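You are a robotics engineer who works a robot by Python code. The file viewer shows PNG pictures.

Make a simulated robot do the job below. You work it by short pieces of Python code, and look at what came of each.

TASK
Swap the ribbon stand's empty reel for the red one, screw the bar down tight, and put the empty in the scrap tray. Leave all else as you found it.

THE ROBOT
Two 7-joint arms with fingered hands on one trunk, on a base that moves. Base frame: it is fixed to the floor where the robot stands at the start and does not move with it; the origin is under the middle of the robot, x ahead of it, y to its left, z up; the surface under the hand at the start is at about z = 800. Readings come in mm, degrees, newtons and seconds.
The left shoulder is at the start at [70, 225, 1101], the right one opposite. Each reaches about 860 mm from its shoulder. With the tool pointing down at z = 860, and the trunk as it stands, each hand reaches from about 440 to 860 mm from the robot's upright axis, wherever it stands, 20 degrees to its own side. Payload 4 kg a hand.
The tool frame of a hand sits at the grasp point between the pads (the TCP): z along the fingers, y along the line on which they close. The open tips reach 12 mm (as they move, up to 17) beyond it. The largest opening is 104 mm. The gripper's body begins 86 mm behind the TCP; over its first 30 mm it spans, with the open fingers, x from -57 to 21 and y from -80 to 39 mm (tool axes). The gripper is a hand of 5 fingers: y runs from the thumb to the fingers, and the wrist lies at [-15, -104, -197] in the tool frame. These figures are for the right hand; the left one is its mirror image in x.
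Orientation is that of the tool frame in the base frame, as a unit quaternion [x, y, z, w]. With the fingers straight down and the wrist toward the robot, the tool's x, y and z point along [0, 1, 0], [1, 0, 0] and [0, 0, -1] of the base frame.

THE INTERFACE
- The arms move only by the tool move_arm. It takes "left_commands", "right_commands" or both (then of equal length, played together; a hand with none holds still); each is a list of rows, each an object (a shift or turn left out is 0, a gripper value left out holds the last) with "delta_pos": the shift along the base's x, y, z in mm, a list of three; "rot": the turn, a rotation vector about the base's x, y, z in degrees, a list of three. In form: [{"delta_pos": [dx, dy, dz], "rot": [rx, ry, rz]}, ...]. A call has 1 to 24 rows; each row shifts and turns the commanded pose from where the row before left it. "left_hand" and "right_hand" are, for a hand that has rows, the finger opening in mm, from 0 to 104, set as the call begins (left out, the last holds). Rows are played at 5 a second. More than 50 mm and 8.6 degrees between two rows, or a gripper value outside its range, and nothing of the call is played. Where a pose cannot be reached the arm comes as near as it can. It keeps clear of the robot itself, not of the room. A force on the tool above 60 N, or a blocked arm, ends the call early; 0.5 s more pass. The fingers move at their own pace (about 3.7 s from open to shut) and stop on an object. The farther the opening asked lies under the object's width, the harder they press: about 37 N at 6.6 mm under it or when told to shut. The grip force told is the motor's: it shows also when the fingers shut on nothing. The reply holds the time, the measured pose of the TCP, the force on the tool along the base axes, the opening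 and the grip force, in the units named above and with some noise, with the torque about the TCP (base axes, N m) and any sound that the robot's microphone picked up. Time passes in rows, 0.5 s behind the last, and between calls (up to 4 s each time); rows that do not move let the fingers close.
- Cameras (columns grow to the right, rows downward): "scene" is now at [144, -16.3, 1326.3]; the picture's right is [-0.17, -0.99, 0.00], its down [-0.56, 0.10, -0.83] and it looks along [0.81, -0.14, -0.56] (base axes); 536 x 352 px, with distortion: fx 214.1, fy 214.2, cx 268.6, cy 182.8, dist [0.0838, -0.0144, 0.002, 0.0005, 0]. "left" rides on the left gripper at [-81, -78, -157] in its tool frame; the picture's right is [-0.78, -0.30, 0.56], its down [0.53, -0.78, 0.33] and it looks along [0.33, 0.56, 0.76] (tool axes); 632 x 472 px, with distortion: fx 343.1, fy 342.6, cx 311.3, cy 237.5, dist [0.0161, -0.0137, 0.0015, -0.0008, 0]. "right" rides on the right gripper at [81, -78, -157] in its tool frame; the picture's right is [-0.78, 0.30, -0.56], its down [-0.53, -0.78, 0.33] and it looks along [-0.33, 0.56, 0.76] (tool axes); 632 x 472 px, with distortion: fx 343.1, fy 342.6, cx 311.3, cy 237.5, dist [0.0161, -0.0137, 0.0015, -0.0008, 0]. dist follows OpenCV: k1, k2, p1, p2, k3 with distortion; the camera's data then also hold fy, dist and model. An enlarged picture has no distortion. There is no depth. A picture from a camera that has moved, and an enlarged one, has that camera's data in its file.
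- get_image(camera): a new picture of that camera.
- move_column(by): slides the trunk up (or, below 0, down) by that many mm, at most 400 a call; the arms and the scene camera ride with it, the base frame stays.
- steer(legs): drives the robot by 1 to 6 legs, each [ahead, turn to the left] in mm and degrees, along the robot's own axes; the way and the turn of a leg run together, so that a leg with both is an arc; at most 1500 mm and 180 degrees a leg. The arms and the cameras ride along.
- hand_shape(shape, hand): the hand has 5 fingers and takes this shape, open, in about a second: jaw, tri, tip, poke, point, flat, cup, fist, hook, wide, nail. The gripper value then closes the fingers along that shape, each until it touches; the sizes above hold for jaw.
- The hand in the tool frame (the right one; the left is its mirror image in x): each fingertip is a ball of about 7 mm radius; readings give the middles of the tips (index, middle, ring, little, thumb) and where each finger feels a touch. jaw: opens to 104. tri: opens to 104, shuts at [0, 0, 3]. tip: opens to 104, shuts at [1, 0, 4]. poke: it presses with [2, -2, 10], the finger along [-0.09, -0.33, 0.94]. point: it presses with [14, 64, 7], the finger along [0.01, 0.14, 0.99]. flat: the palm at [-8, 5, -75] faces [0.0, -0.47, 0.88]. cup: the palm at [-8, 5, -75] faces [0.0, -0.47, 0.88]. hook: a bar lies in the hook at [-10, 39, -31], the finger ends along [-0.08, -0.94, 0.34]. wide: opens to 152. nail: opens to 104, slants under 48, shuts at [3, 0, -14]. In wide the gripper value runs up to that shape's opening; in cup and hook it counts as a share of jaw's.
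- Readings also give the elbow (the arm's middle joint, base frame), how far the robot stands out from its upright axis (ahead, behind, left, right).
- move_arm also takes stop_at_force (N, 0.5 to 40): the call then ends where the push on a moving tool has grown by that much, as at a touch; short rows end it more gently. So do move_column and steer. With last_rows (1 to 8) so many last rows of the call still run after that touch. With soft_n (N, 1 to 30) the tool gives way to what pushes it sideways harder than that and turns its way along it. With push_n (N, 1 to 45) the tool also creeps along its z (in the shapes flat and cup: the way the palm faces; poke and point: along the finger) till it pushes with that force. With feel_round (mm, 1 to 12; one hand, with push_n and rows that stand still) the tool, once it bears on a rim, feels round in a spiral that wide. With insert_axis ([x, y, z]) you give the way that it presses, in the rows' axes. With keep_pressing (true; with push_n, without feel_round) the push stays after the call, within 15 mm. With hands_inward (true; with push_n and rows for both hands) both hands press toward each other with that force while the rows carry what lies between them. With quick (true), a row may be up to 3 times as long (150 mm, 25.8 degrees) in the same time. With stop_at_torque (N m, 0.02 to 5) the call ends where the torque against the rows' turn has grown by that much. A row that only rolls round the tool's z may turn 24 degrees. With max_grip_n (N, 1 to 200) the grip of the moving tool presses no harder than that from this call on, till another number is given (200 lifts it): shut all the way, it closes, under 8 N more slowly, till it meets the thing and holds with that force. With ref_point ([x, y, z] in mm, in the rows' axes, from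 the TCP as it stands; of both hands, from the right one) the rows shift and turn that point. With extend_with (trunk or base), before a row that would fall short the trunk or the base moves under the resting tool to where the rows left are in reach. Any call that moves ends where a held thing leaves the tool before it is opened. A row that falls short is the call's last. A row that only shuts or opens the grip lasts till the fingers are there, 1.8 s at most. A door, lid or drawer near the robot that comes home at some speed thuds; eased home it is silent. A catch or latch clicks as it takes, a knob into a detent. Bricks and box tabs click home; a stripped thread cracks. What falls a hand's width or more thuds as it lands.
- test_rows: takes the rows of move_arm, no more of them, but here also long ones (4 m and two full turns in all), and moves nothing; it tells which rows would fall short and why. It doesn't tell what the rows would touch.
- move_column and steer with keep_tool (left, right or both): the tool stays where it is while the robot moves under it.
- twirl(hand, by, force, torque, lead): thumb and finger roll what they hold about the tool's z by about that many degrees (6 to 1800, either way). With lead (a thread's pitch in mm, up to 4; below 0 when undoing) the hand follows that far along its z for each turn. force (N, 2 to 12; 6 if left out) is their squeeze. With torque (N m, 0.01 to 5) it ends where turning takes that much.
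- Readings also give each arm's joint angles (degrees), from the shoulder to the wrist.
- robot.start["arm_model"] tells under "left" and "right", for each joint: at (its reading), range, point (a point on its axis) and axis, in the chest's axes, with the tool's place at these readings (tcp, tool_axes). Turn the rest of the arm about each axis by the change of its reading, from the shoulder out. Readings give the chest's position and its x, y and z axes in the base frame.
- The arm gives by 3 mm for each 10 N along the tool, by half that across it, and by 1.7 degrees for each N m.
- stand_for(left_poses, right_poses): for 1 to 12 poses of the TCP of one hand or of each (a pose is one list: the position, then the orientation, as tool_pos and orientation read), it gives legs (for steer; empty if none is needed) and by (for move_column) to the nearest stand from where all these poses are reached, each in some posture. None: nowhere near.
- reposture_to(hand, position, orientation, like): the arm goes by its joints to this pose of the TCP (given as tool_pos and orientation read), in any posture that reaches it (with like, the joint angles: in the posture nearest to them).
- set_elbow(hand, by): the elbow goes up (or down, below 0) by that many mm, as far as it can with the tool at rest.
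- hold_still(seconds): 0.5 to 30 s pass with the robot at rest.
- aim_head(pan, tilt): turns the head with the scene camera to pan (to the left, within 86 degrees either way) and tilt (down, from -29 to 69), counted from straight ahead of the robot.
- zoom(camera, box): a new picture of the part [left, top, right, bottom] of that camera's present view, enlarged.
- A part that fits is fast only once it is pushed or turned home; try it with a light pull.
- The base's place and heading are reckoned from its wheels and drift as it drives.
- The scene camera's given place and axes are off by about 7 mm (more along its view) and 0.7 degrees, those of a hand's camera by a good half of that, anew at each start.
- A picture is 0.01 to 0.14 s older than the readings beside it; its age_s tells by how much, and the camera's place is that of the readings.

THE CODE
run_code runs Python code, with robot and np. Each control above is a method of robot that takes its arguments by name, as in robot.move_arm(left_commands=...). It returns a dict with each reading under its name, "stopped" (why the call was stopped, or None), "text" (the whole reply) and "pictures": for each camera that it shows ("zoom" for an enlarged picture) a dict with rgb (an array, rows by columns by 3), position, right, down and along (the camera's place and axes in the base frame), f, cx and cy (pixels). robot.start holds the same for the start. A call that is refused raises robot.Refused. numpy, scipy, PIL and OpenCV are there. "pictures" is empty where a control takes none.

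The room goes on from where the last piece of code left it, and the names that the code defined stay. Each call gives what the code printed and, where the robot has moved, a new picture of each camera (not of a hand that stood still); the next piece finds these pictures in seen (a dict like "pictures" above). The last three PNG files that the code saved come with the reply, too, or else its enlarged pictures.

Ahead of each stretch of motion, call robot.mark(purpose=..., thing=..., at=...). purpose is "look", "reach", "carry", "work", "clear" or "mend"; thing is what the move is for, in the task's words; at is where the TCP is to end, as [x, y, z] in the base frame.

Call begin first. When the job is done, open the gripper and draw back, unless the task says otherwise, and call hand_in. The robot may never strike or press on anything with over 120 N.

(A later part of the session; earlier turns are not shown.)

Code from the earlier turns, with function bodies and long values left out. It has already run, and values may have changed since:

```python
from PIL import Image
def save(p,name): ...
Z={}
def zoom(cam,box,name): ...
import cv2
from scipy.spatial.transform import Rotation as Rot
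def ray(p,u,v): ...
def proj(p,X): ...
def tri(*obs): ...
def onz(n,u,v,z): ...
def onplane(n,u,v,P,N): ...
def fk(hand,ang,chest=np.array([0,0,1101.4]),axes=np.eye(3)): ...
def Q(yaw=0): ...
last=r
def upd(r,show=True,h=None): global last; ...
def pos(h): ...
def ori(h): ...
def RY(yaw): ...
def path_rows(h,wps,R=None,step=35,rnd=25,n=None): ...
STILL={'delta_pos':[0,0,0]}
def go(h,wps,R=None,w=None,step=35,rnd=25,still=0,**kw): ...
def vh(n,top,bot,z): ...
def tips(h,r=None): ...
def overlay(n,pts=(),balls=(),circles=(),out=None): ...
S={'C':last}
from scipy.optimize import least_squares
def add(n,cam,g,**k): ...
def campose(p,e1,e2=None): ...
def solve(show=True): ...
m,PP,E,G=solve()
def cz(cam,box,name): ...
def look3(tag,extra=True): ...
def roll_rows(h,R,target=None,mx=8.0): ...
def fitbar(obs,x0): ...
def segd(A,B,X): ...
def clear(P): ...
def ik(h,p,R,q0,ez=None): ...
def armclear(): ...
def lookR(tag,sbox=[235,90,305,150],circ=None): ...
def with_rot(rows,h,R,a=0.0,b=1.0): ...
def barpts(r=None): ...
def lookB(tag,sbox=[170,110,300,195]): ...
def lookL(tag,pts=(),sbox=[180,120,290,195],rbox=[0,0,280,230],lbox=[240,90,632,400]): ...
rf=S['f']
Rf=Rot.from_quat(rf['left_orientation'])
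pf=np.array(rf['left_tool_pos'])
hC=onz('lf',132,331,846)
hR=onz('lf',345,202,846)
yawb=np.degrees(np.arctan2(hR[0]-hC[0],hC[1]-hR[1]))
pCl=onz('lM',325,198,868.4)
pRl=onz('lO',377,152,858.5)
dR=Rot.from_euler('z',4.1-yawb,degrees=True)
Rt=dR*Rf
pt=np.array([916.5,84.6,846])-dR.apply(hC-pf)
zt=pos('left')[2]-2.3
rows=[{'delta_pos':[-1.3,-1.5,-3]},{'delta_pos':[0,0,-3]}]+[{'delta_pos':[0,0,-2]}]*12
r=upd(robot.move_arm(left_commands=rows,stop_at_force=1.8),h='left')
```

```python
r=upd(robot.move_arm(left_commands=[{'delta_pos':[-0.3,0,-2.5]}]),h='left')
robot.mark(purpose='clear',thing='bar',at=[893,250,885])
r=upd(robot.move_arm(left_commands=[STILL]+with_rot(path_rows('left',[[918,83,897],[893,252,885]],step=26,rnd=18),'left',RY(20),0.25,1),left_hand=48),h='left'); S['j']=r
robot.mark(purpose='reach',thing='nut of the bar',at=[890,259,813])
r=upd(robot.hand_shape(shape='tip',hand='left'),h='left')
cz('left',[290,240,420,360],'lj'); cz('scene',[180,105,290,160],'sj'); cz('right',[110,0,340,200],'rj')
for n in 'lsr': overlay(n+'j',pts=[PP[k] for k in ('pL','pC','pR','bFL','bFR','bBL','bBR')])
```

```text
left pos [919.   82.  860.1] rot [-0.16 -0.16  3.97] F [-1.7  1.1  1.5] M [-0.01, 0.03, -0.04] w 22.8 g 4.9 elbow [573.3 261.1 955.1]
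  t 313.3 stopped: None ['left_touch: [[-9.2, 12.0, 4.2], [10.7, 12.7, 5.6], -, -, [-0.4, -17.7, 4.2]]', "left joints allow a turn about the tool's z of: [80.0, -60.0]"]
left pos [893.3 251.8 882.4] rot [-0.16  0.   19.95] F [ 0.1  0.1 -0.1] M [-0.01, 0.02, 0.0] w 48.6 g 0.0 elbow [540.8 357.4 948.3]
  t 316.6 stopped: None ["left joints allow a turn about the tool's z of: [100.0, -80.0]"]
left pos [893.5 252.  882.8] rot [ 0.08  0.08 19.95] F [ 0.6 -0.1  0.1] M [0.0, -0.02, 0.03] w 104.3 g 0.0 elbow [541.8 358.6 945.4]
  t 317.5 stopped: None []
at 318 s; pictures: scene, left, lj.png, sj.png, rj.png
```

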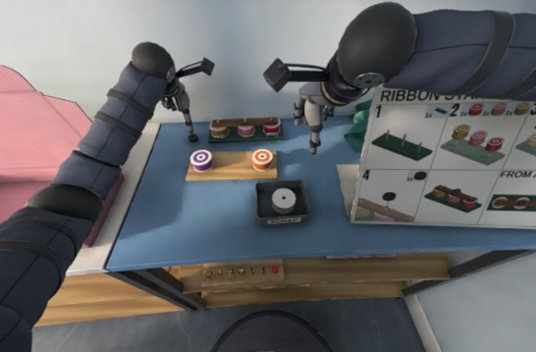

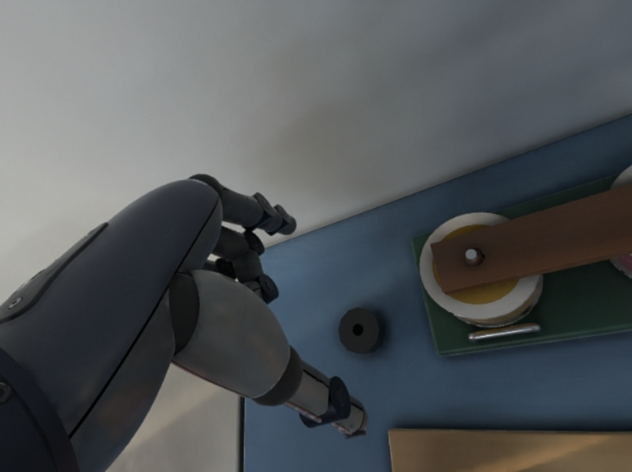

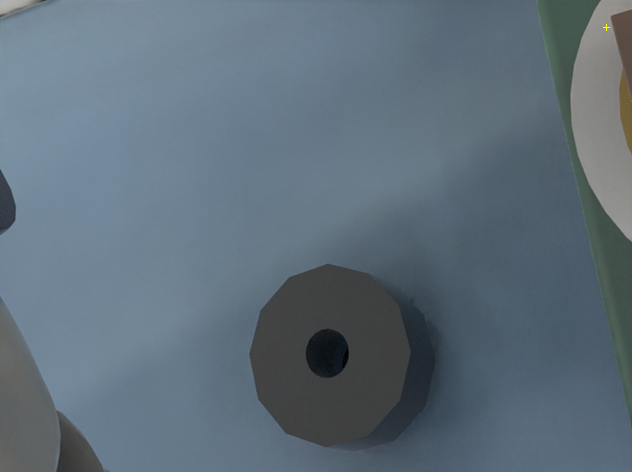

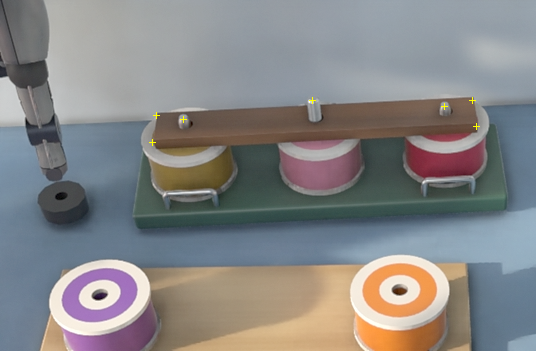

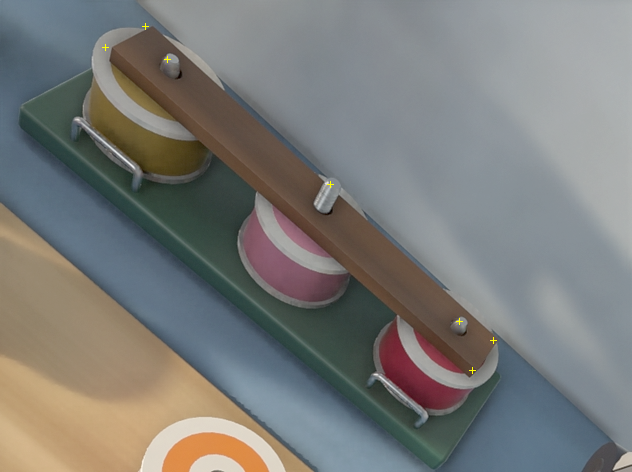

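```python
print(tri(('lj',327,353),('sj',60,196),('rW0',197,56)))
vs=[(329,264),(371,274),(400,307),(411,353),(401,399),(372,433),(329,447),(286,434),(258,400),(249,355),(260,310),(289,278)]
V=np.array([onz('lj',*v,812) for v in vs]); nc=V.mean(0); print(nc,np.linalg.norm(V-nc,axis=1))
ang=np.degrees(np.arctan2(*(V-nc)[:,[1,0]].T)); print(ang, np.degrees(np.angle(np.mean(np.exp(1j*np.radians(ang*12)))))/12)
print('height',vh('lj',(411,353),(435,358),812), vh('sj',(55,209),(57,223),812))
print('post L by left cam',onz('lj',0,0,858.5) if 0 else '')
Z['lj0']=campose(seen['left'],E['left']); print(onz('lj0',471,254,858.5),PP['pL'])
```

```text
(array([888.78, 258.67, 811.75]), [0.2, 0.3, 0.1])
[888.65 258.05 812.  ] [16.07 16.24 16.04 15.97 16.06 16.01 16.03 16.25 16.37 16.37 16.43 16.13]
[  -5.29  -36.57  -66.05  -95.67 -124.42 -152.9   175.96  144.26  114.65
   85.06   55.12   25.56] -5.027640447179409
height (np.float64(10.399999999988722), np.float64(2.389574322299057)) (np.float64(11.39999999998895), np.float64(3.1519015247794586))
post L by left cam 
[911.15 169.6  858.5 ] [910.01 169.99 858.46]
at 318 s; pictures: none, as the robot has not moved
```

```python
r=upd(robot.move_arm(left_commands=path_rows('left',[[889,258.3,819]],RY(40),n=10),left_hand=46),h='left')
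d=np.array([889,258.4,0])-pos('left'); d[2]=0; d*=0.7
r=upd(robot.move_arm(left_commands=[{'delta_pos':[float(d[0]),float(d[1]),-2]}]+[{'delta_pos':[0,0,-1.5]}]*6,stop_at_force=2),h='left'); S['k']=r; print(r['left_fingertips'])
cz('left',[240,215,400,365],'lk'); cz('scene',[160,105,225,160],'sk')
T=tips('left'); print(T[[0,4]])
for n in ('lk','sk'): overlay(n,balls=[T[0],T[4]],circles=[(nc,16)])
```

```text
left pos [887.4 255.8 819.6] rot [-0.17  0.   39.69] F [ 0.8 -0.2 -1. ] M [-0.01, -0.04, 0.02] w 46.6 g 0.0 elbow [532.2 335.7 918.8]
  t 319.9 stopped: None ["left joints allow a turn about the tool's z of: [120.0, -70.0]"]
left pos [888.7 258.6 811.8] rot [-0.17  0.   39.69] F [-0.7 -0.1  0.4] M [-0.04, 0.01, -0.01] w 46.6 g 0.1 elbow [528.2 335.5 916.5]
  t 321.7 stopped: stopped in row 6 (left hand): the force on the tool changed by as much as was asked; the commanded pose now lies on the row's line, as far along as the tool got ['left_touch: [-, -, -, -, [-3.5, -34.5, 12.3]]', "left joints allow a turn about the tool's z of: [120.0, -60.0]", "stopped in row 6 (left hand): the force on the tool changed by as much as was asked; the commanded pose now lies on the row's line, as far along as the tool got"]
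[[-0.7, 29.4, 4.1], [9.0, -2.8, -46.8], [25.4, -6.8, -56.4], [36.9, -7.2, -61.9], [0.4, -30.4, 3.2]]
[[911.77 276.83 807.67]
 [865.05 239.49 808.63]]
at 322 s; pictures: scene, left, lk.png, sk.png
```

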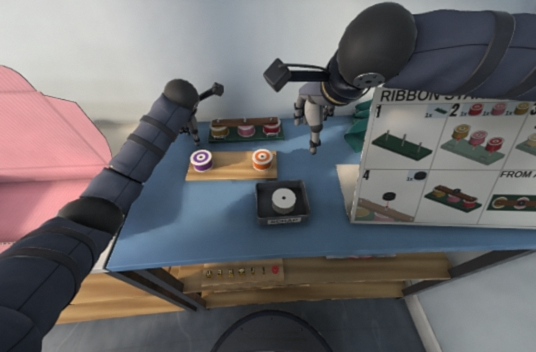

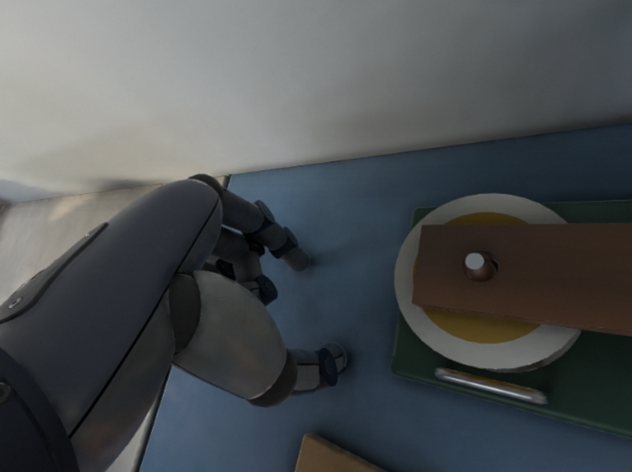

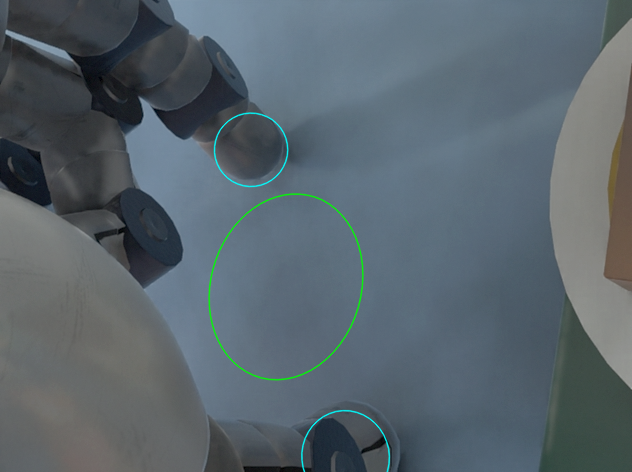

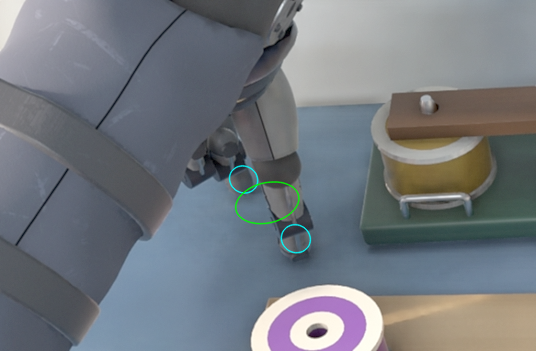

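```python
print(S['k']['text'])
Z['rk0']=campose(robot.get_image(camera='right')['pictures']['right'],E['right']); overlay('rk0')
cz('scene',[90,90,330,280],'sk2'); overlay('sk2')
Z['lk0']=campose(seen['left'],E['left']); overlay('lk0')
```

```text
clock: 321.7
left_tool_pos: [888.7, 258.6, 811.8]
left_orientation: [0.425, 0.905, -0.001, 0.001]
left_ft_force: [-0.7, -0.1, 0.4]
left_moment: [-0.04, 0.01, -0.01]
left_gripper_width: 46.6
left_gripper_force: 0.1
left_shape: tip
left_fingertips: [[-0.7, 29.4, 4.1], [9.0, -2.8, -46.8], [25.4, -6.8, -56.4], [36.9, -7.2, -61.9], [0.4, -30.4, 3.2]]
left_touch: [-, -, -, -, [-3.5, -34.5, 12.3]]
left_joint angles: [51.2, 21.0, -36.3, 76.1, 9.0, -93.4, 61.1]
left_elbow: [528.2, 335.5, 916.5]
right_tool_pos: [698.5, -75.5, 985.2]
right_orientation: [0.644, 0.765, 0.001, 0.0]
right_ft_force: [-0.3, 0.4, 0.1]
right_moment: [-0.01, 0.02, 0.03]
right_gripper_width: 75.7
right_gripper_force: 0.1
right_shape: tri
right_fingertips: [[9.7, 44.5, 3.1], [-9.3, 45.0, 3.7], [-24.5, -7.3, -54.1], [-36.3, -7.9, -61.7], [0.7, -46.3, 2.3]]
right_joint angles: [101.0, 38.2, -86.3, 121.0, -112.6, 83.9, -105.7]
right_elbow: [543.8, -411.4, 1153.9]
left joints allow a turn about the tool's z of: [120.0, -60.0]
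trunk travel left (down, up): [-596.0, 344.0]
robot x, y, heading: [208.4, 1.8, 0.1]
stands out: [729.0, 270.0, 411.0, 478.0]
chest position: [208.1, 0.9, 1101.2]
chest axes: [[1.0, 0.0003, -0.0001], [-0.0003, 1.0, 0.0], [0.0001, 0.0, 1.0]]
head pan, tilt: [0.1, 52.9]
stopped in row 6 (left hand): the force on the tool changed by as much as was asked; the commanded pose now lies on the row's line, as far along as the tool got
at 322 s; pictures: rk0.png, sk2.png, lk0.png
```

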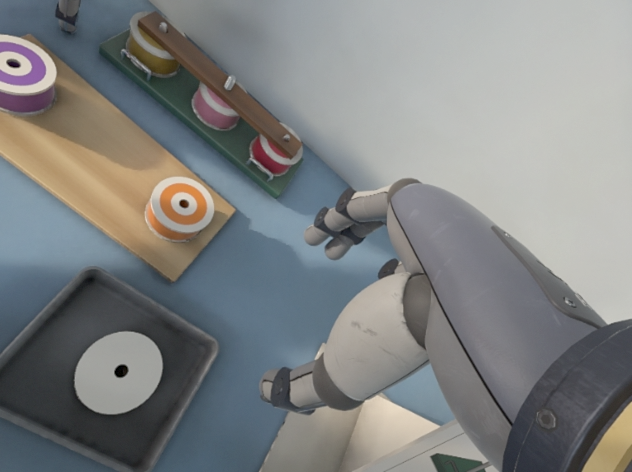

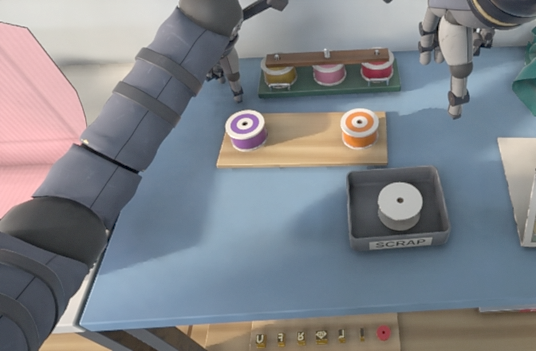

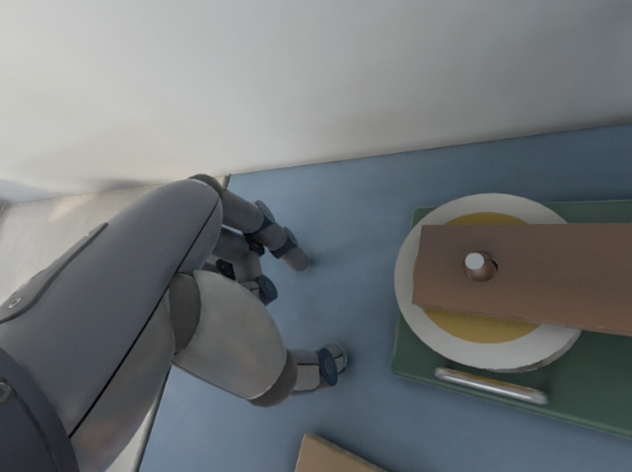

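```python
def ortho(n,x0=620,x1=1020,y0=100,y1=500,z=806,s=1.5):
    p=Z[n]; xs=np.arange(x1,x0,-1/s); ys=np.arange(y1,y0,-1/s); X,Y=np.meshgrid(xs,ys,indexing='ij')
    d=np.stack([X,Y,np.full_like(X,z)],-1)-p['position']; c=np.stack([d@p['right'],d@p['down'],d@p['along']],-1)
    K=np.array([[p['f'],0,p['cx']],[0,p.get('fy',p['f']),p['cy']],[0,0,1]])
    uv=cv2.projectPoints(c.reshape(-1,3),np.zeros(3),np.zeros(3),K,np.array(p.get('dist',np.zeros(5))))[0].reshape(*X.shape,2).astype('float32')
    uv[np.hypot(c[...,0],c[...,1])>1.7*c[...,2]]=-10
    im=cv2.remap(np.ascontiguousarray(p['rgb']).astype('uint8'),uv[...,0],uv[...,1],cv2.INTER_LINEAR); return (255*(im/255.)**0.65).astype('uint8')
Image.fromarray(np.hstack([ortho('lk0'),ortho('sk2')])).save('ortho.png')
cz('left',[180,200,300,310],'lk2'); overlay('lk2')
cz('scene',[165,112,215,150],'sk3'); overlay('sk3')
```

```text
at 322 s; pictures: ortho.png, lk2.png, sk3.png
```

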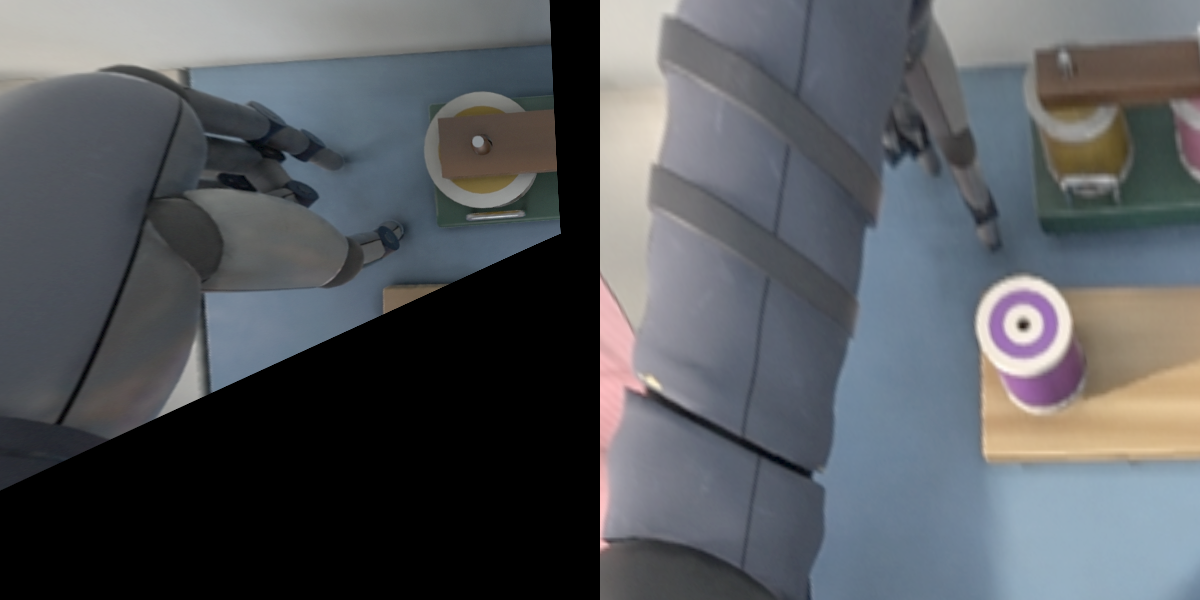

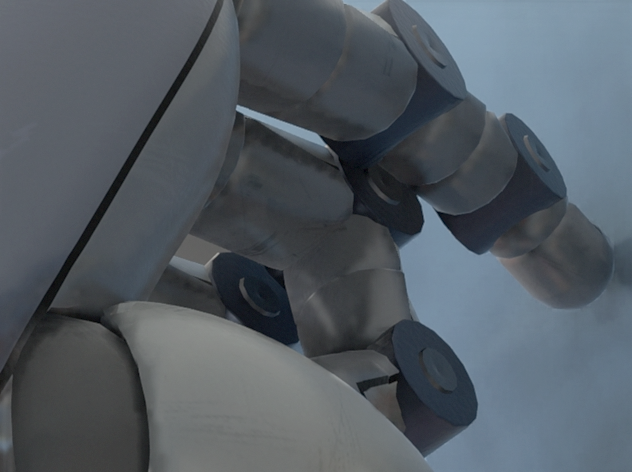

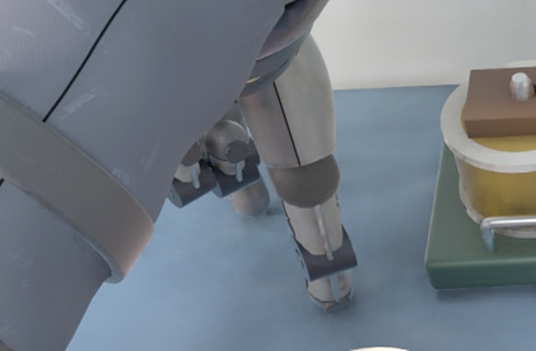

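```python
robot.mark(purpose='mend',thing='nut of the bar',at=[880,305,880])
r=go('left',[[888,260,850],[880,305,880]],step=22,rnd=20,still=1); S['l']=r
Z['ll0']=campose(robot.get_image(camera='left')['pictures']['left'],E['left']); overlay('ll0')
cz('scene',[90,90,330,280],'sl2'); overlay('sl2')
```

```text
left pos [880.6 305.7 882. ] rot [-0.17  0.   39.69] F [-0.7 -1.4  0.1] M [-0.03, -0.01, 0.0] w 46.6 g 0.1 elbow [534.5 362.2 942. ]
  t 323.3 stopped: None ["left joints allow a turn about the tool's z of: [120.0, -40.0]"]
at 323 s; pictures: scene, left, ll0.png, sl2.png
```

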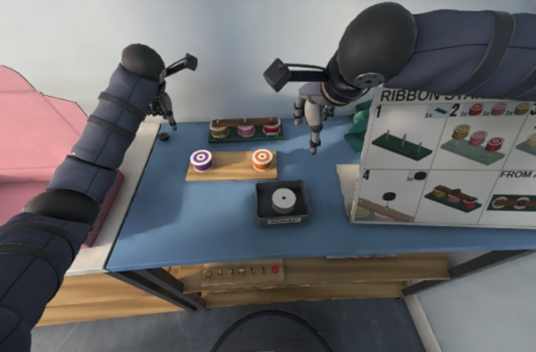

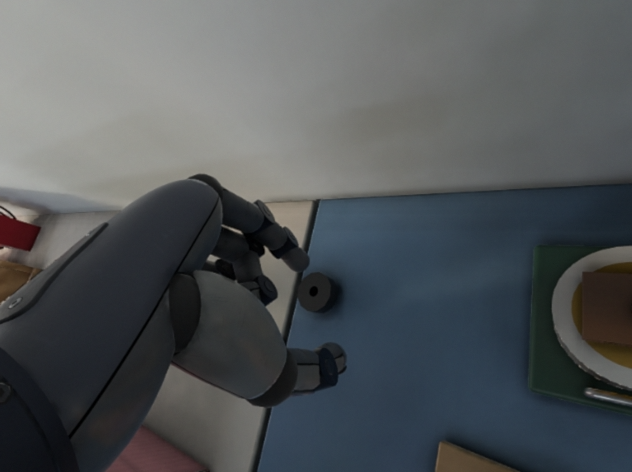

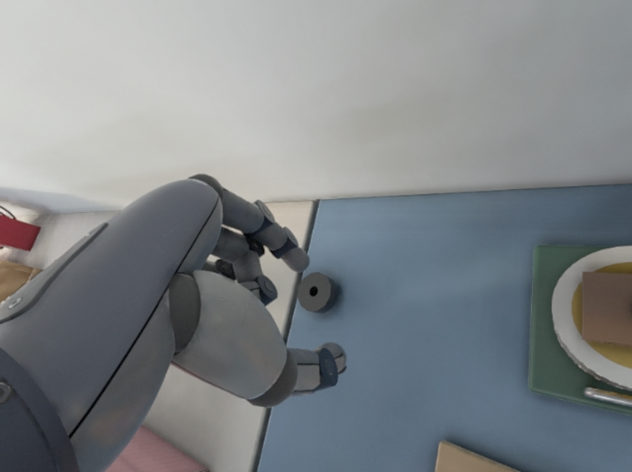

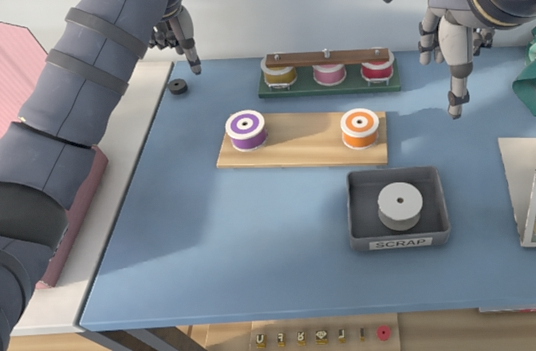

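```python
cz('left',[265,250,370,335],'ll'); overlay('ll'); cz('scene',[140,115,200,160],'sl'); overlay('sl')
print(onz('ll0',313,291,812),onz('sl2',176,84,812))
ql=np.array(last['left_joint angles'])
BOX=np.array([[533+200*a,409+10*a,855] for a in np.linspace(0,1,21)]+[[533,409+300*a,855] for a in np.linspace(0,1,21)]+[[735+90*a,420,855+230*a] for a in np.linspace(0,1,21)])
for yaw in (40,50,60):
    q,e,P_=ik('left',np.array([893,350,812.]),RY(yaw),ql); print(yaw,round(e,1),P_[3].round(),min(segd(P_[1],P_[3],BOX),segd(P_[3],P_[5],BOX)),q.round())
```

```text
[892.15 355.18 812.  ] [894.1  355.08 812.  ]
40 0.0 [515. 374. 925.] 80.29141045642088 [ 50.  28. -31.  73.  13. -87.  54.]
50 0.0 [526. 360. 928.] 88.2598490154177 [ 52.  26. -32.  70.   8. -92.  62.]
60 0.0 [537. 345. 934.] 101.3940680876169 [ 54.  23. -32.  66.   5. -96.  70.]
at 323 s; pictures: ll.png, sl.png
```

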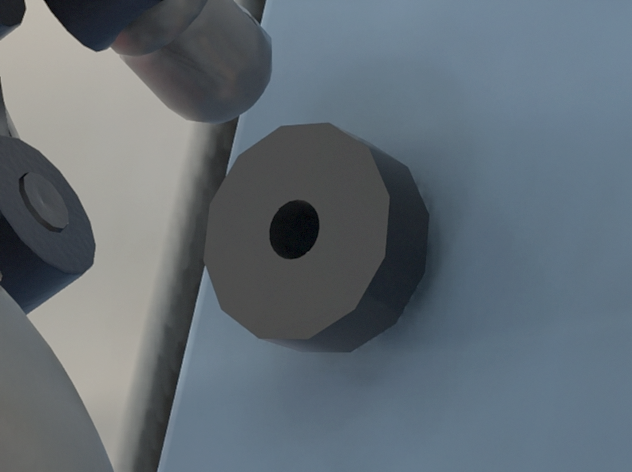

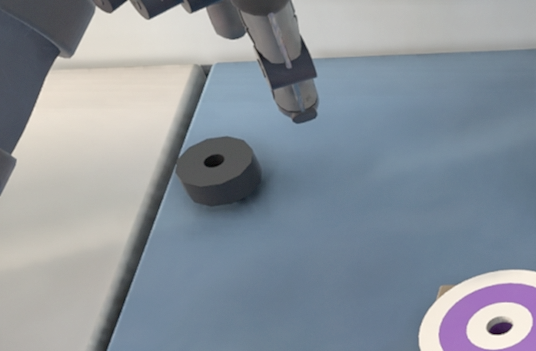

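```python
print(tri(('ll',294,229),('sl',214,160)))
vs=[(329,122),(369,148),(389,195),(384,255),(354,309),(307,339),(258,339),(220,309),(204,262),(210,203),(238,155),(280,126)]
V=np.array([onz('ll',*v,812) for v in vs]); nc=V.mean(0); print(nc,np.linalg.norm(V-nc,axis=1))
ang=np.degrees(np.arctan2(*(V-nc)[:,[1,0]].T)); a0=np.degrees(np.angle(np.mean(np.exp(1j*np.radians(ang*12)))))/12; print(a0)
yawn=min([a0+15+30*k for k in range(4)],key=lambda a:abs(a-45)); print('yaw',yawn,'edge',onz('ll',200,300,800))
robot.mark(purpose='reach',thing='nut of the bar',at=[float(nc[0]),float(nc[1]),812])
r=go('left',[[nc[0],nc[1],848],[nc[0],nc[1],818]],R=RY(yawn),step=16,rnd=15,still=1); S['m']=r
def lookN(tag,sbox=[135,105,200,160],circ=()):
    cz('left',[240,215,400,365],'l'+tag); cz('scene',sbox,'s'+tag)
    T=tips('left'); print(T[[0,4]])
    for n in 'ls': overlay(n+tag,balls=[T[0],T[4]],circles=circ,pts=[PP['pC']])
lookN('m',circ=[(nc,16)])
```

```text
(array([891.93, 353.02, 813.92]), [0.1, 0.1])
[892.09 354.62 812.  ] [16.14 16.15 16.08 15.96 16.09 16.08 16.19 16.16 15.97 16.06 16.06 16.02]
-3.16349444338455
yaw 41.83650555661545 edge [879.51 376.87 800.  ]
left pos [891.  355.1 816. ] rot [-0.08 -0.08 41.95] F [-0.5  1.  -0.3] M [-0.01, 0.01, -0.02] w 46.6 g 0.1 elbow [513.6 371.1 924.4]
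  t 325.2 stopped: None ["left joints allow a turn about the tool's z of: [110.0, -60.0]"]
[[913.34 374.23 811.93]
 [868.13 335.07 812.77]]
at 325 s; pictures: scene, left, lm.png, sm.png
```

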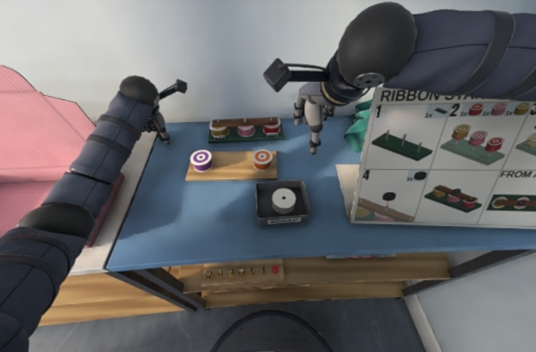

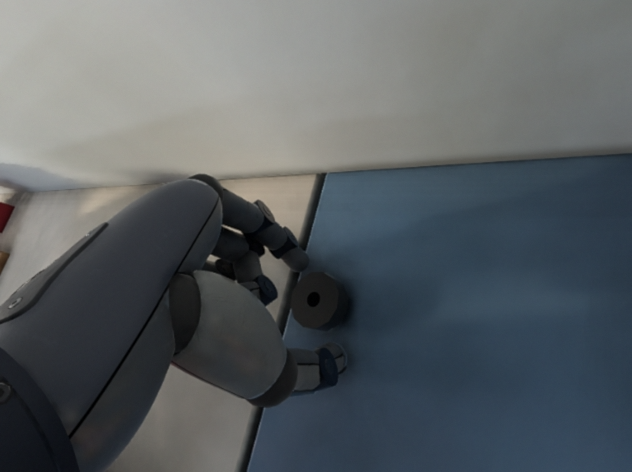

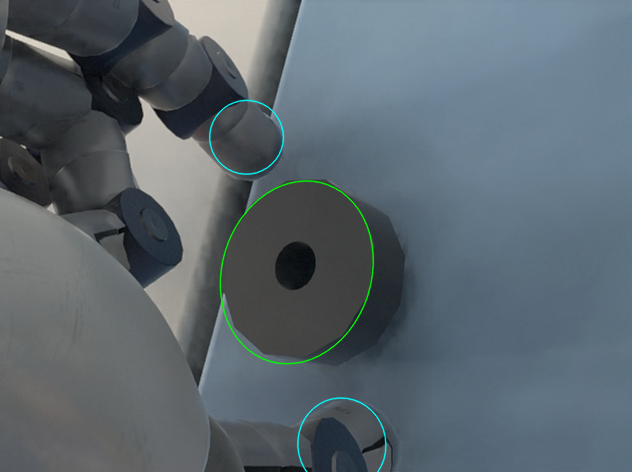

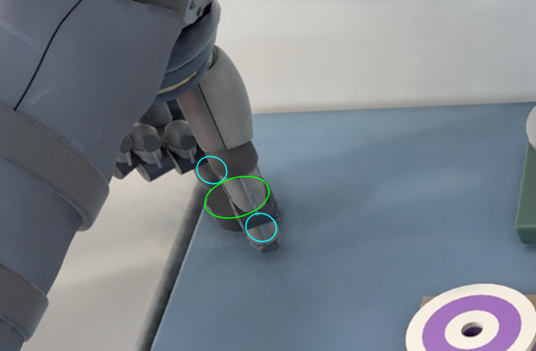

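```python
r=upd(robot.move_arm(left_commands=[{'delta_pos':[0.5,0,-1.5]}]+[{'delta_pos':[0,0,-1.2]}]*4,stop_at_force=1.8),h='left')
r=upd(robot.move_arm(left_commands=[STILL]*7,left_hand=18,max_grip_n=6),h='left'); S['n']=r
cz('left',[240,215,400,365],'ln'); overlay('ln',circles=[(nc,16)])
robot.mark(purpose='carry',thing='nut of the bar',at=[917,85,873])
r=upd(robot.move_arm(left_commands=[{'delta_pos':[0,0,4]},{'delta_pos':[0,-2,7]},{'delta_pos':[0,-5,7]}]),h='left'); S['o']=r
lookN('o')
```

```text
left pos [891.2 352.7 812.6] rot [-0.08 -0.08 41.95] F [0.8 0.6 0.4] M [-0.02, 0.03, -0.01] w 46.4 g 0.0 elbow [517.  372.4 921.8]
  t 326.7 stopped: stopped in row 5 (left hand): the force on the tool changed by as much as was asked; the commanded pose now lies on the row's line, as far along as the tool got ['left_touch: [-, -, -, -, [-4.0, -35.0, 11.9]]', "left joints allow a turn about the tool's z of: [110.0, -60.0]", "stopped in row 5 (left hand): the force on the tool changed by as much as was asked; the commanded pose now lies on the row's line, as far along as the tool got"]
left pos [891.3 352.9 812.9] rot [-0.08 -0.08 41.95] F [0.2 0.1 0.4] M [-0.01, -0.03, 0.03] w 26.0 g 2.5 elbow [517.  372.4 921.8]
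  t 328.7 stopped: None ['left_mean force: [0.07, 0.0, 1.26]', 'left_touch: [[-2.7, 17.1, 6.1], -, -, -, [-3.8, -17.8, 4.8]]', 'right_mean force: [0.21, 0.1, 0.1]', "left joints allow a turn about the tool's z of: [110.0, -60.0]"]
left pos [892.2 347.4 828.8] rot [-0.08 -0.08 41.95] F [0.  0.  0.2] M [0.0, 0.0, -0.05] w 26.3 g 2.8 elbow [523.2 372.  928.9]
  t 329.6 stopped: None ['left_touch: [[-2.5, 15.8, 4.2], -, -, -, [-2.8, -15.8, 3.1]]', "left joints allow a turn about the tool's z of: [110.0, -70.0]"]
[[907.39 361.17 825.32]
 [876.72 333.21 825.88]]
at 330 s; pictures: scene, left, ln.png, lo.png, so.png
```

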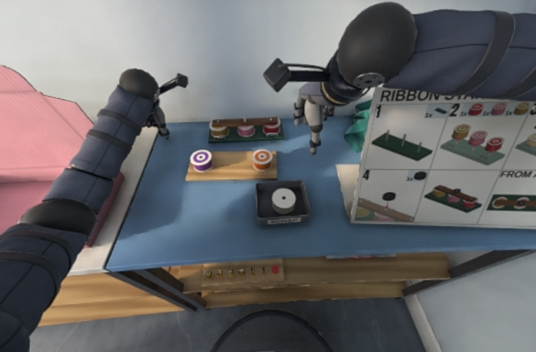

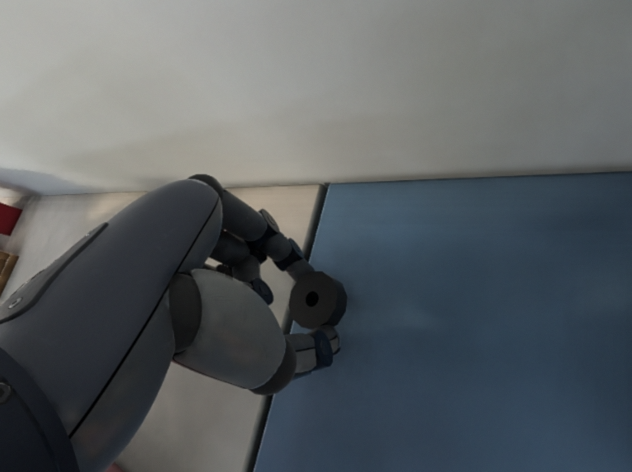

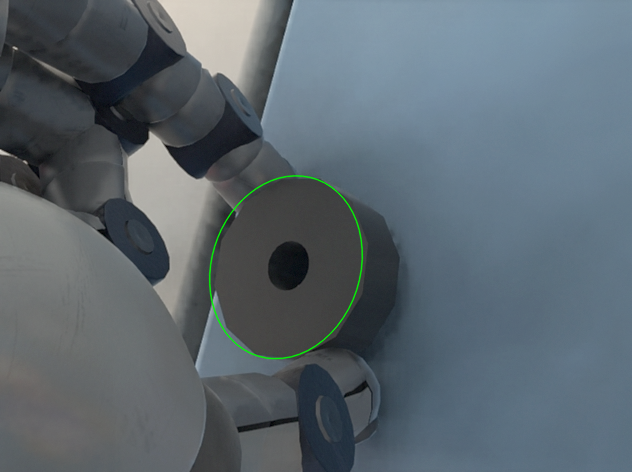

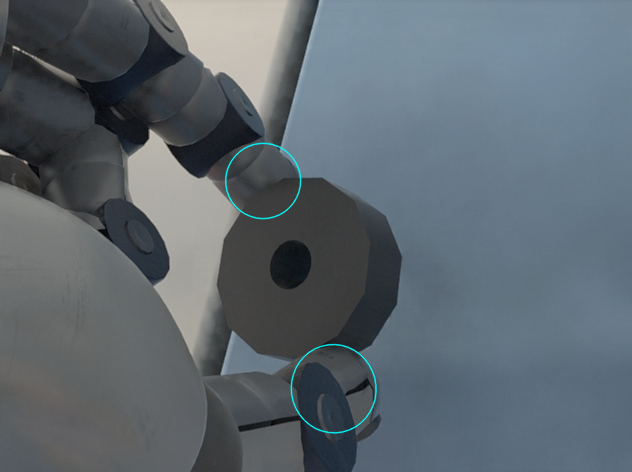

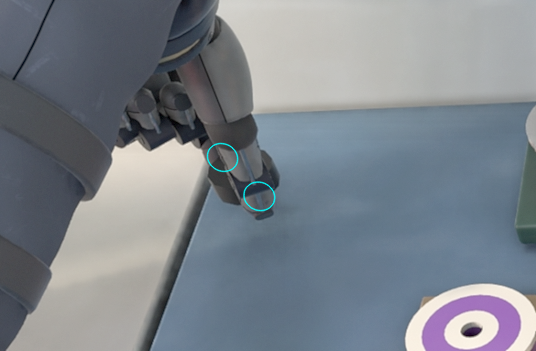

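```python
def nut_in_tool(n,vs):
    Rh=ori('left'); ph=pos('left')
    def res(x):
        R=Rot.from_rotvec(np.radians([x[3],x[4],0])); out=[]
        for k,uv in vs:
            a=np.radians(x[5]-30*k); out+=list(proj(Z[n],x[:3]+R.apply([16.08*np.cos(a),16.08*np.sin(a),0]))-uv)
        return np.r_[out,(x[2]-(ph[2]-1.2))*1.0]
    s=least_squares(res,np.r_[ph,0,0,27]); x=s.x
    print('nut top',x[:3],'tilt',x[3:5],'rms',np.sqrt(np.mean(s.fun**2)),'tool',Rh.inv().apply(x[:3]-ph)); return x
x=nut_in_tool('lo',[(0,(322,178)),(1,(356,200)),(2,(370,242)),(3,(364,295)),(4,(338,337)),(6,(259,354)),(7,(230,329)),(8,(217,286)),(9,(224,238)),(11,(283,179))])
off=x[:3]-pos('left')
tgt=np.array([916.8,84.3,0])-off; 
r=go('left',[[897,300,892],[tgt[0],tgt[1]+15,892],[tgt[0],tgt[1],887]],R=RY(42),w=0,step=24,rnd=25,still=1); S['p']=r
lookN('p',sbox=[215,90,280,140]); cz('right',[180,20,285,115],'rp'); overlay('rp',pts=[PP['pC']])
```

```text
nut top [893.76 346.56 828.98] tilt [-0.26 -0.67] rms 0.9492645636061458 tool [-1.66  0.6  -0.17]
left pos [912.6  84.2 889.4] rot [ 0.08 -0.25 42.1 ] F [ 0.3  0.  -0.6] M [0.0, -0.02, -0.04] w 26.3 g 3.1 elbow [587.3 200.4 988.6]
  t 332.8 stopped: None ['left_touch: [[-1.8, 15.9, 3.6], -, -, -, [-1.9, -15.4, 2.6]]', "left joints allow a turn about the tool's z of: [120.0, -30.0]"]
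[[927.76  98.03 885.99]
 [897.16  69.98 886.41]]
at 333 s; pictures: scene, left, lp.png, sp.png, rp.png
```

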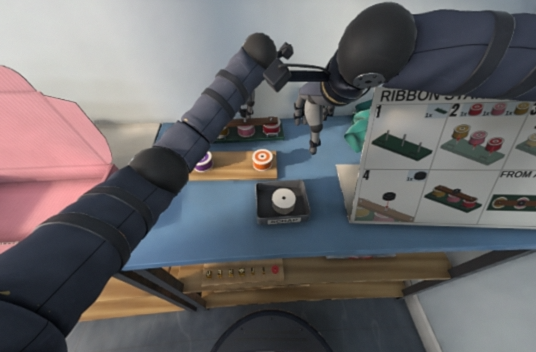

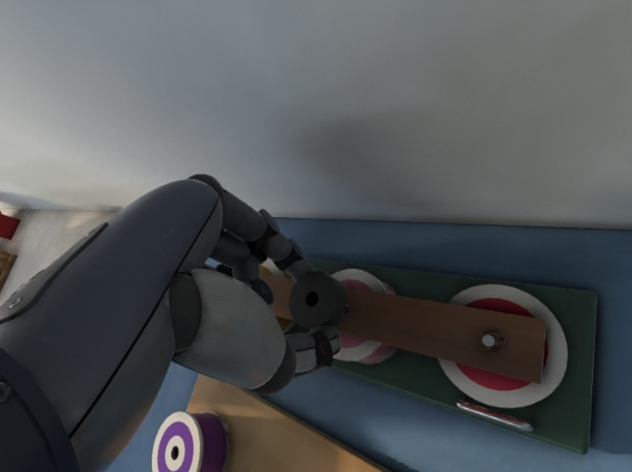

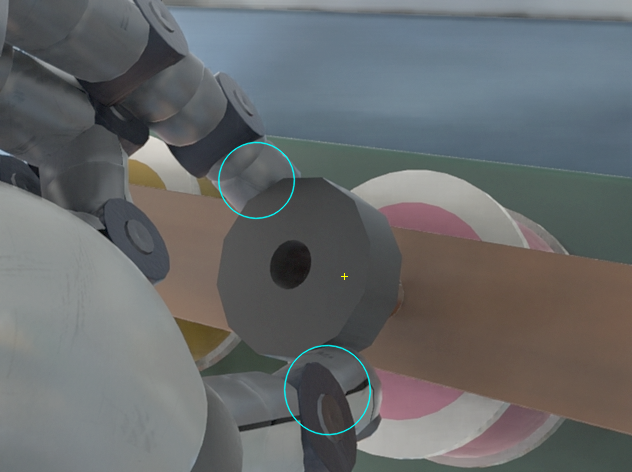

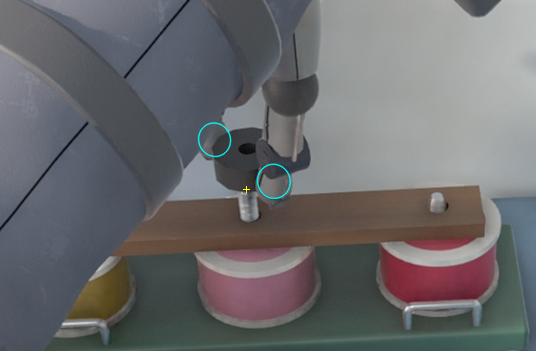

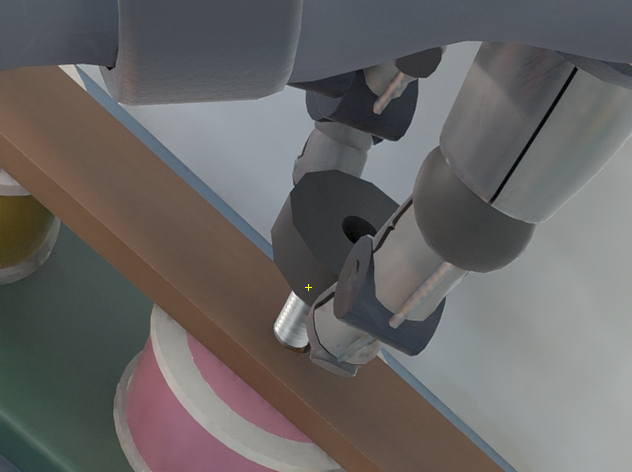

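```python
zt=pos('left')[2]-0.3
Z['lp0']=campose(seen['left'],E['left'])
print('left: nut',onz('lp',290.5,264.5,zt),'post R',onz('lp0',488,340,858.5),'model',PP['pR'],'earlier C',onz('lF',277,283,868.4),onz('lH',277,274,868.4))
print('scene: nut',onz('sp',249,149,zt),'post',onz('sj',314,102,868.4),onz('sp',250,216,852))
print('right: nut',onz('rp',359,231,zt),'post',onz('rj',333,185,868.4),onz('rp',292,335,852))
print('tri nut',tri(('lp',290.5,264.5),('sp',249,149),('rp',359,231)))
print('tri post',tri(('lH',277,274),('sj',314,102),('rj',333,185)))
cz('left',[440,295,545,385],'lp2'); overlay('lp2',pts=[PP['pR']])
```

```text
left: nut [914.65  82.52 889.1 ] post R [920.91   1.22 858.5 ] model [922.2   -0.31 858.46] earlier C [914.94  84.52 868.4 ] [914.37  86.27 868.4 ]
scene: nut [916.11  81.53 889.1 ] post [913.38  83.66 868.4 ] [918.59  84.77 852.  ]
right: nut [916.91  81.35 889.1 ] post [917.09  83.55 868.4 ] [918.84  83.72 852.  ]
tri nut (array([914.6 ,  81.13, 890.63]), [0.2, 0.4, 0.5])
tri post (array([914.21,  83.79, 869.74]), [1.2, 1.6, 1.3])
at 333 s; pictures: lp2.png
```

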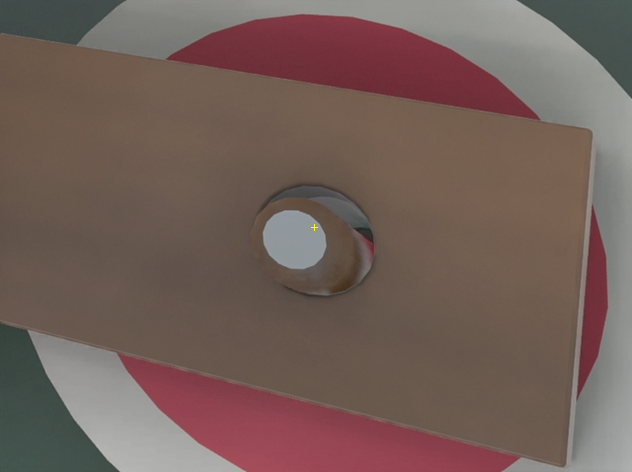

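```python
r=upd(robot.move_arm(left_commands=[{'delta_pos':[0,1.6,-3]},{'delta_pos':[0,1.0,-2.5]}]),h='left'); S['q']=r
lookN('q',sbox=[215,90,280,140]); cz('right',[180,20,285,115],'rq'); overlay('rq',pts=[PP['pC']])
def track(a,b,uv,hw=22,sr=45):
    A=cv2.cvtColor(np.ascontiguousarray(Z[a]['rgb']).astype('uint8'),cv2.COLOR_RGB2GRAY); B=cv2.cvtColor(np.ascontiguousarray(Z[b]['rgb']).astype('uint8'),cv2.COLOR_RGB2GRAY)
    u,v=int(uv[0]),int(uv[1]); t=A[v-hw:v+hw+1,u-hw:u+hw+1]; x0,y0=max(0,u-hw-sr),max(0,v-hw-sr)
    m=cv2.matchTemplate(B[y0:v+hw+sr+1,x0:u+hw+sr+1],t,cv2.TM_CCOEFF_NORMED); _,mx,_,l=cv2.minMaxLoc(m)
    return (x0+l[0]+hw+uv[0]-u,y0+l[1]+hw+uv[1]-v),round(mx,2)
cz('left',[440,295,545,385],'lq2'); uvp,sc=track('lp2','lq2',(295,239),45,90)
zt=pos('left')[2]-0.3
uvn,s2=track('lp','lq',(290.5,264.5),30)
print(uvp,sc,uvn,s2)
print('before nut-postR',onz('lp',290.5,264.5,889.1)-onz('lp2',295,239,858.5),'now',onz('lq',*uvn,zt)-onz('lq2',*uvp,858.5),'model',PP['pC']-PP['pR'])
us,_=track('sp','sq',(249,149),14); ur,_=track('rp','rq',(359,231),22); print('tri nut',tri(('lq',*uvn),('sq',*us),('rq',*ur)))
```

```text
left pos [914.   86.4 882.2] rot [-0.08 -0.25 41.99] F [-0.3 -0.9 -0.4] M [0.0, 0.02, -0.03] w 26.3 g 3.5 elbow [588.4 207.3 991.2]
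  t 333.7 stopped: None ['left_touch: [[-2.6, 16.0, 3.8], -, -, -, [-3.0, -15.7, 2.7]]', "left joints allow a turn about the tool's z of: [120.0, -30.0]"]
[[929.18 100.19 878.77]
 [898.54  72.2  879.23]]
(318, 242) 0.95 (290.5, 264.5) 0.99
before nut-postR [-6.1  81.55 30.6 ] now [-5.98 84.82 23.4 ] model [-6.1  85.15  9.94]
tri nut (array([914.05,  84.14, 884.08]), [0.8, 0.6, 0.4])
at 334 s; pictures: scene, left, lq.png, sq.png, rq.png
```

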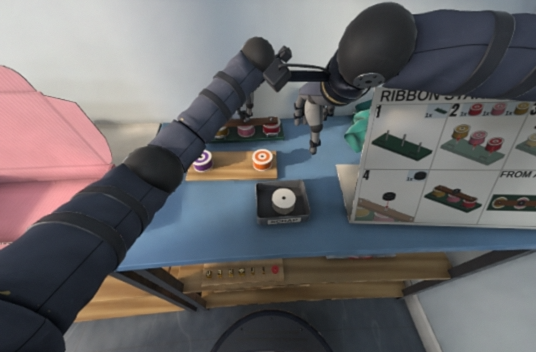

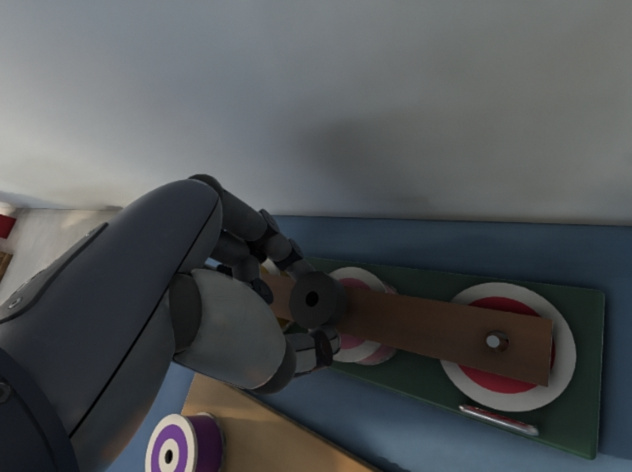

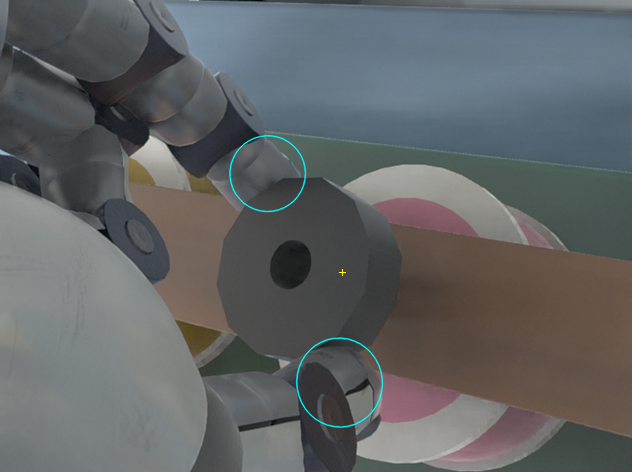

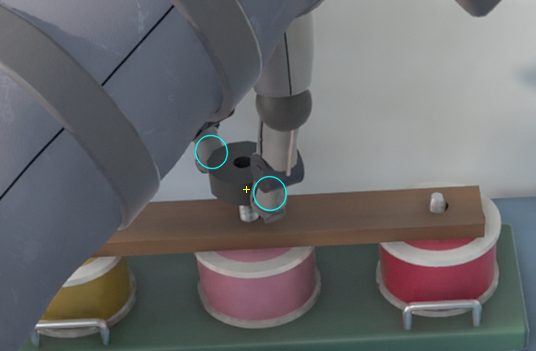

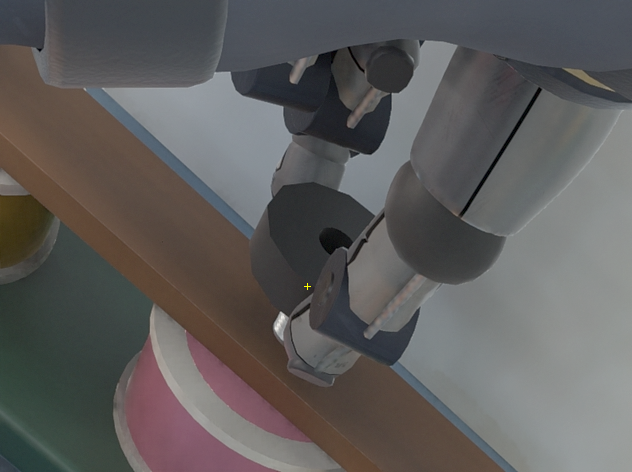

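```python
r=upd(robot.move_arm(left_commands=[{'delta_pos':[0,0,-1.2]}]*10,stop_at_force=1.6),h='left'); S['r']=r
def lookM(tag):
    lookN(tag,sbox=[215,90,280,140]); cz('right',[180,20,285,115],'r'+tag); overlay('r'+tag,pts=[PP['pC']])
lookM('r')
```

```text
left pos [913.9  86.3 874.7] rot [-0.08 -0.25 41.99] F [-0.6 -0.1  0. ] M [0.0, 0.0, 0.02] w 26.2 g 2.6 elbow [587.5 207.9 986.1]
  t 335.7 stopped: stopped in row 8 (left hand): the force on the tool changed by as much as was asked; the commanded pose now lies on the row's line, as far along as the tool got ['left_touch: [[-2.7, 15.1, 4.1], -, -, -, [-2.9, -16.9, 2.7]]', "left joints allow a turn about the tool's z of: [120.0, -30.0]", "stopped in row 8 (left hand): the force on the tool changed by as much as was asked; the commanded pose now lies on the row's line, as far along as the tool got"]
[[929.09  98.89 870.77]
 [897.82  71.14 871.33]]
at 336 s; pictures: scene, left, lr.png, sr.png, rr.png
```

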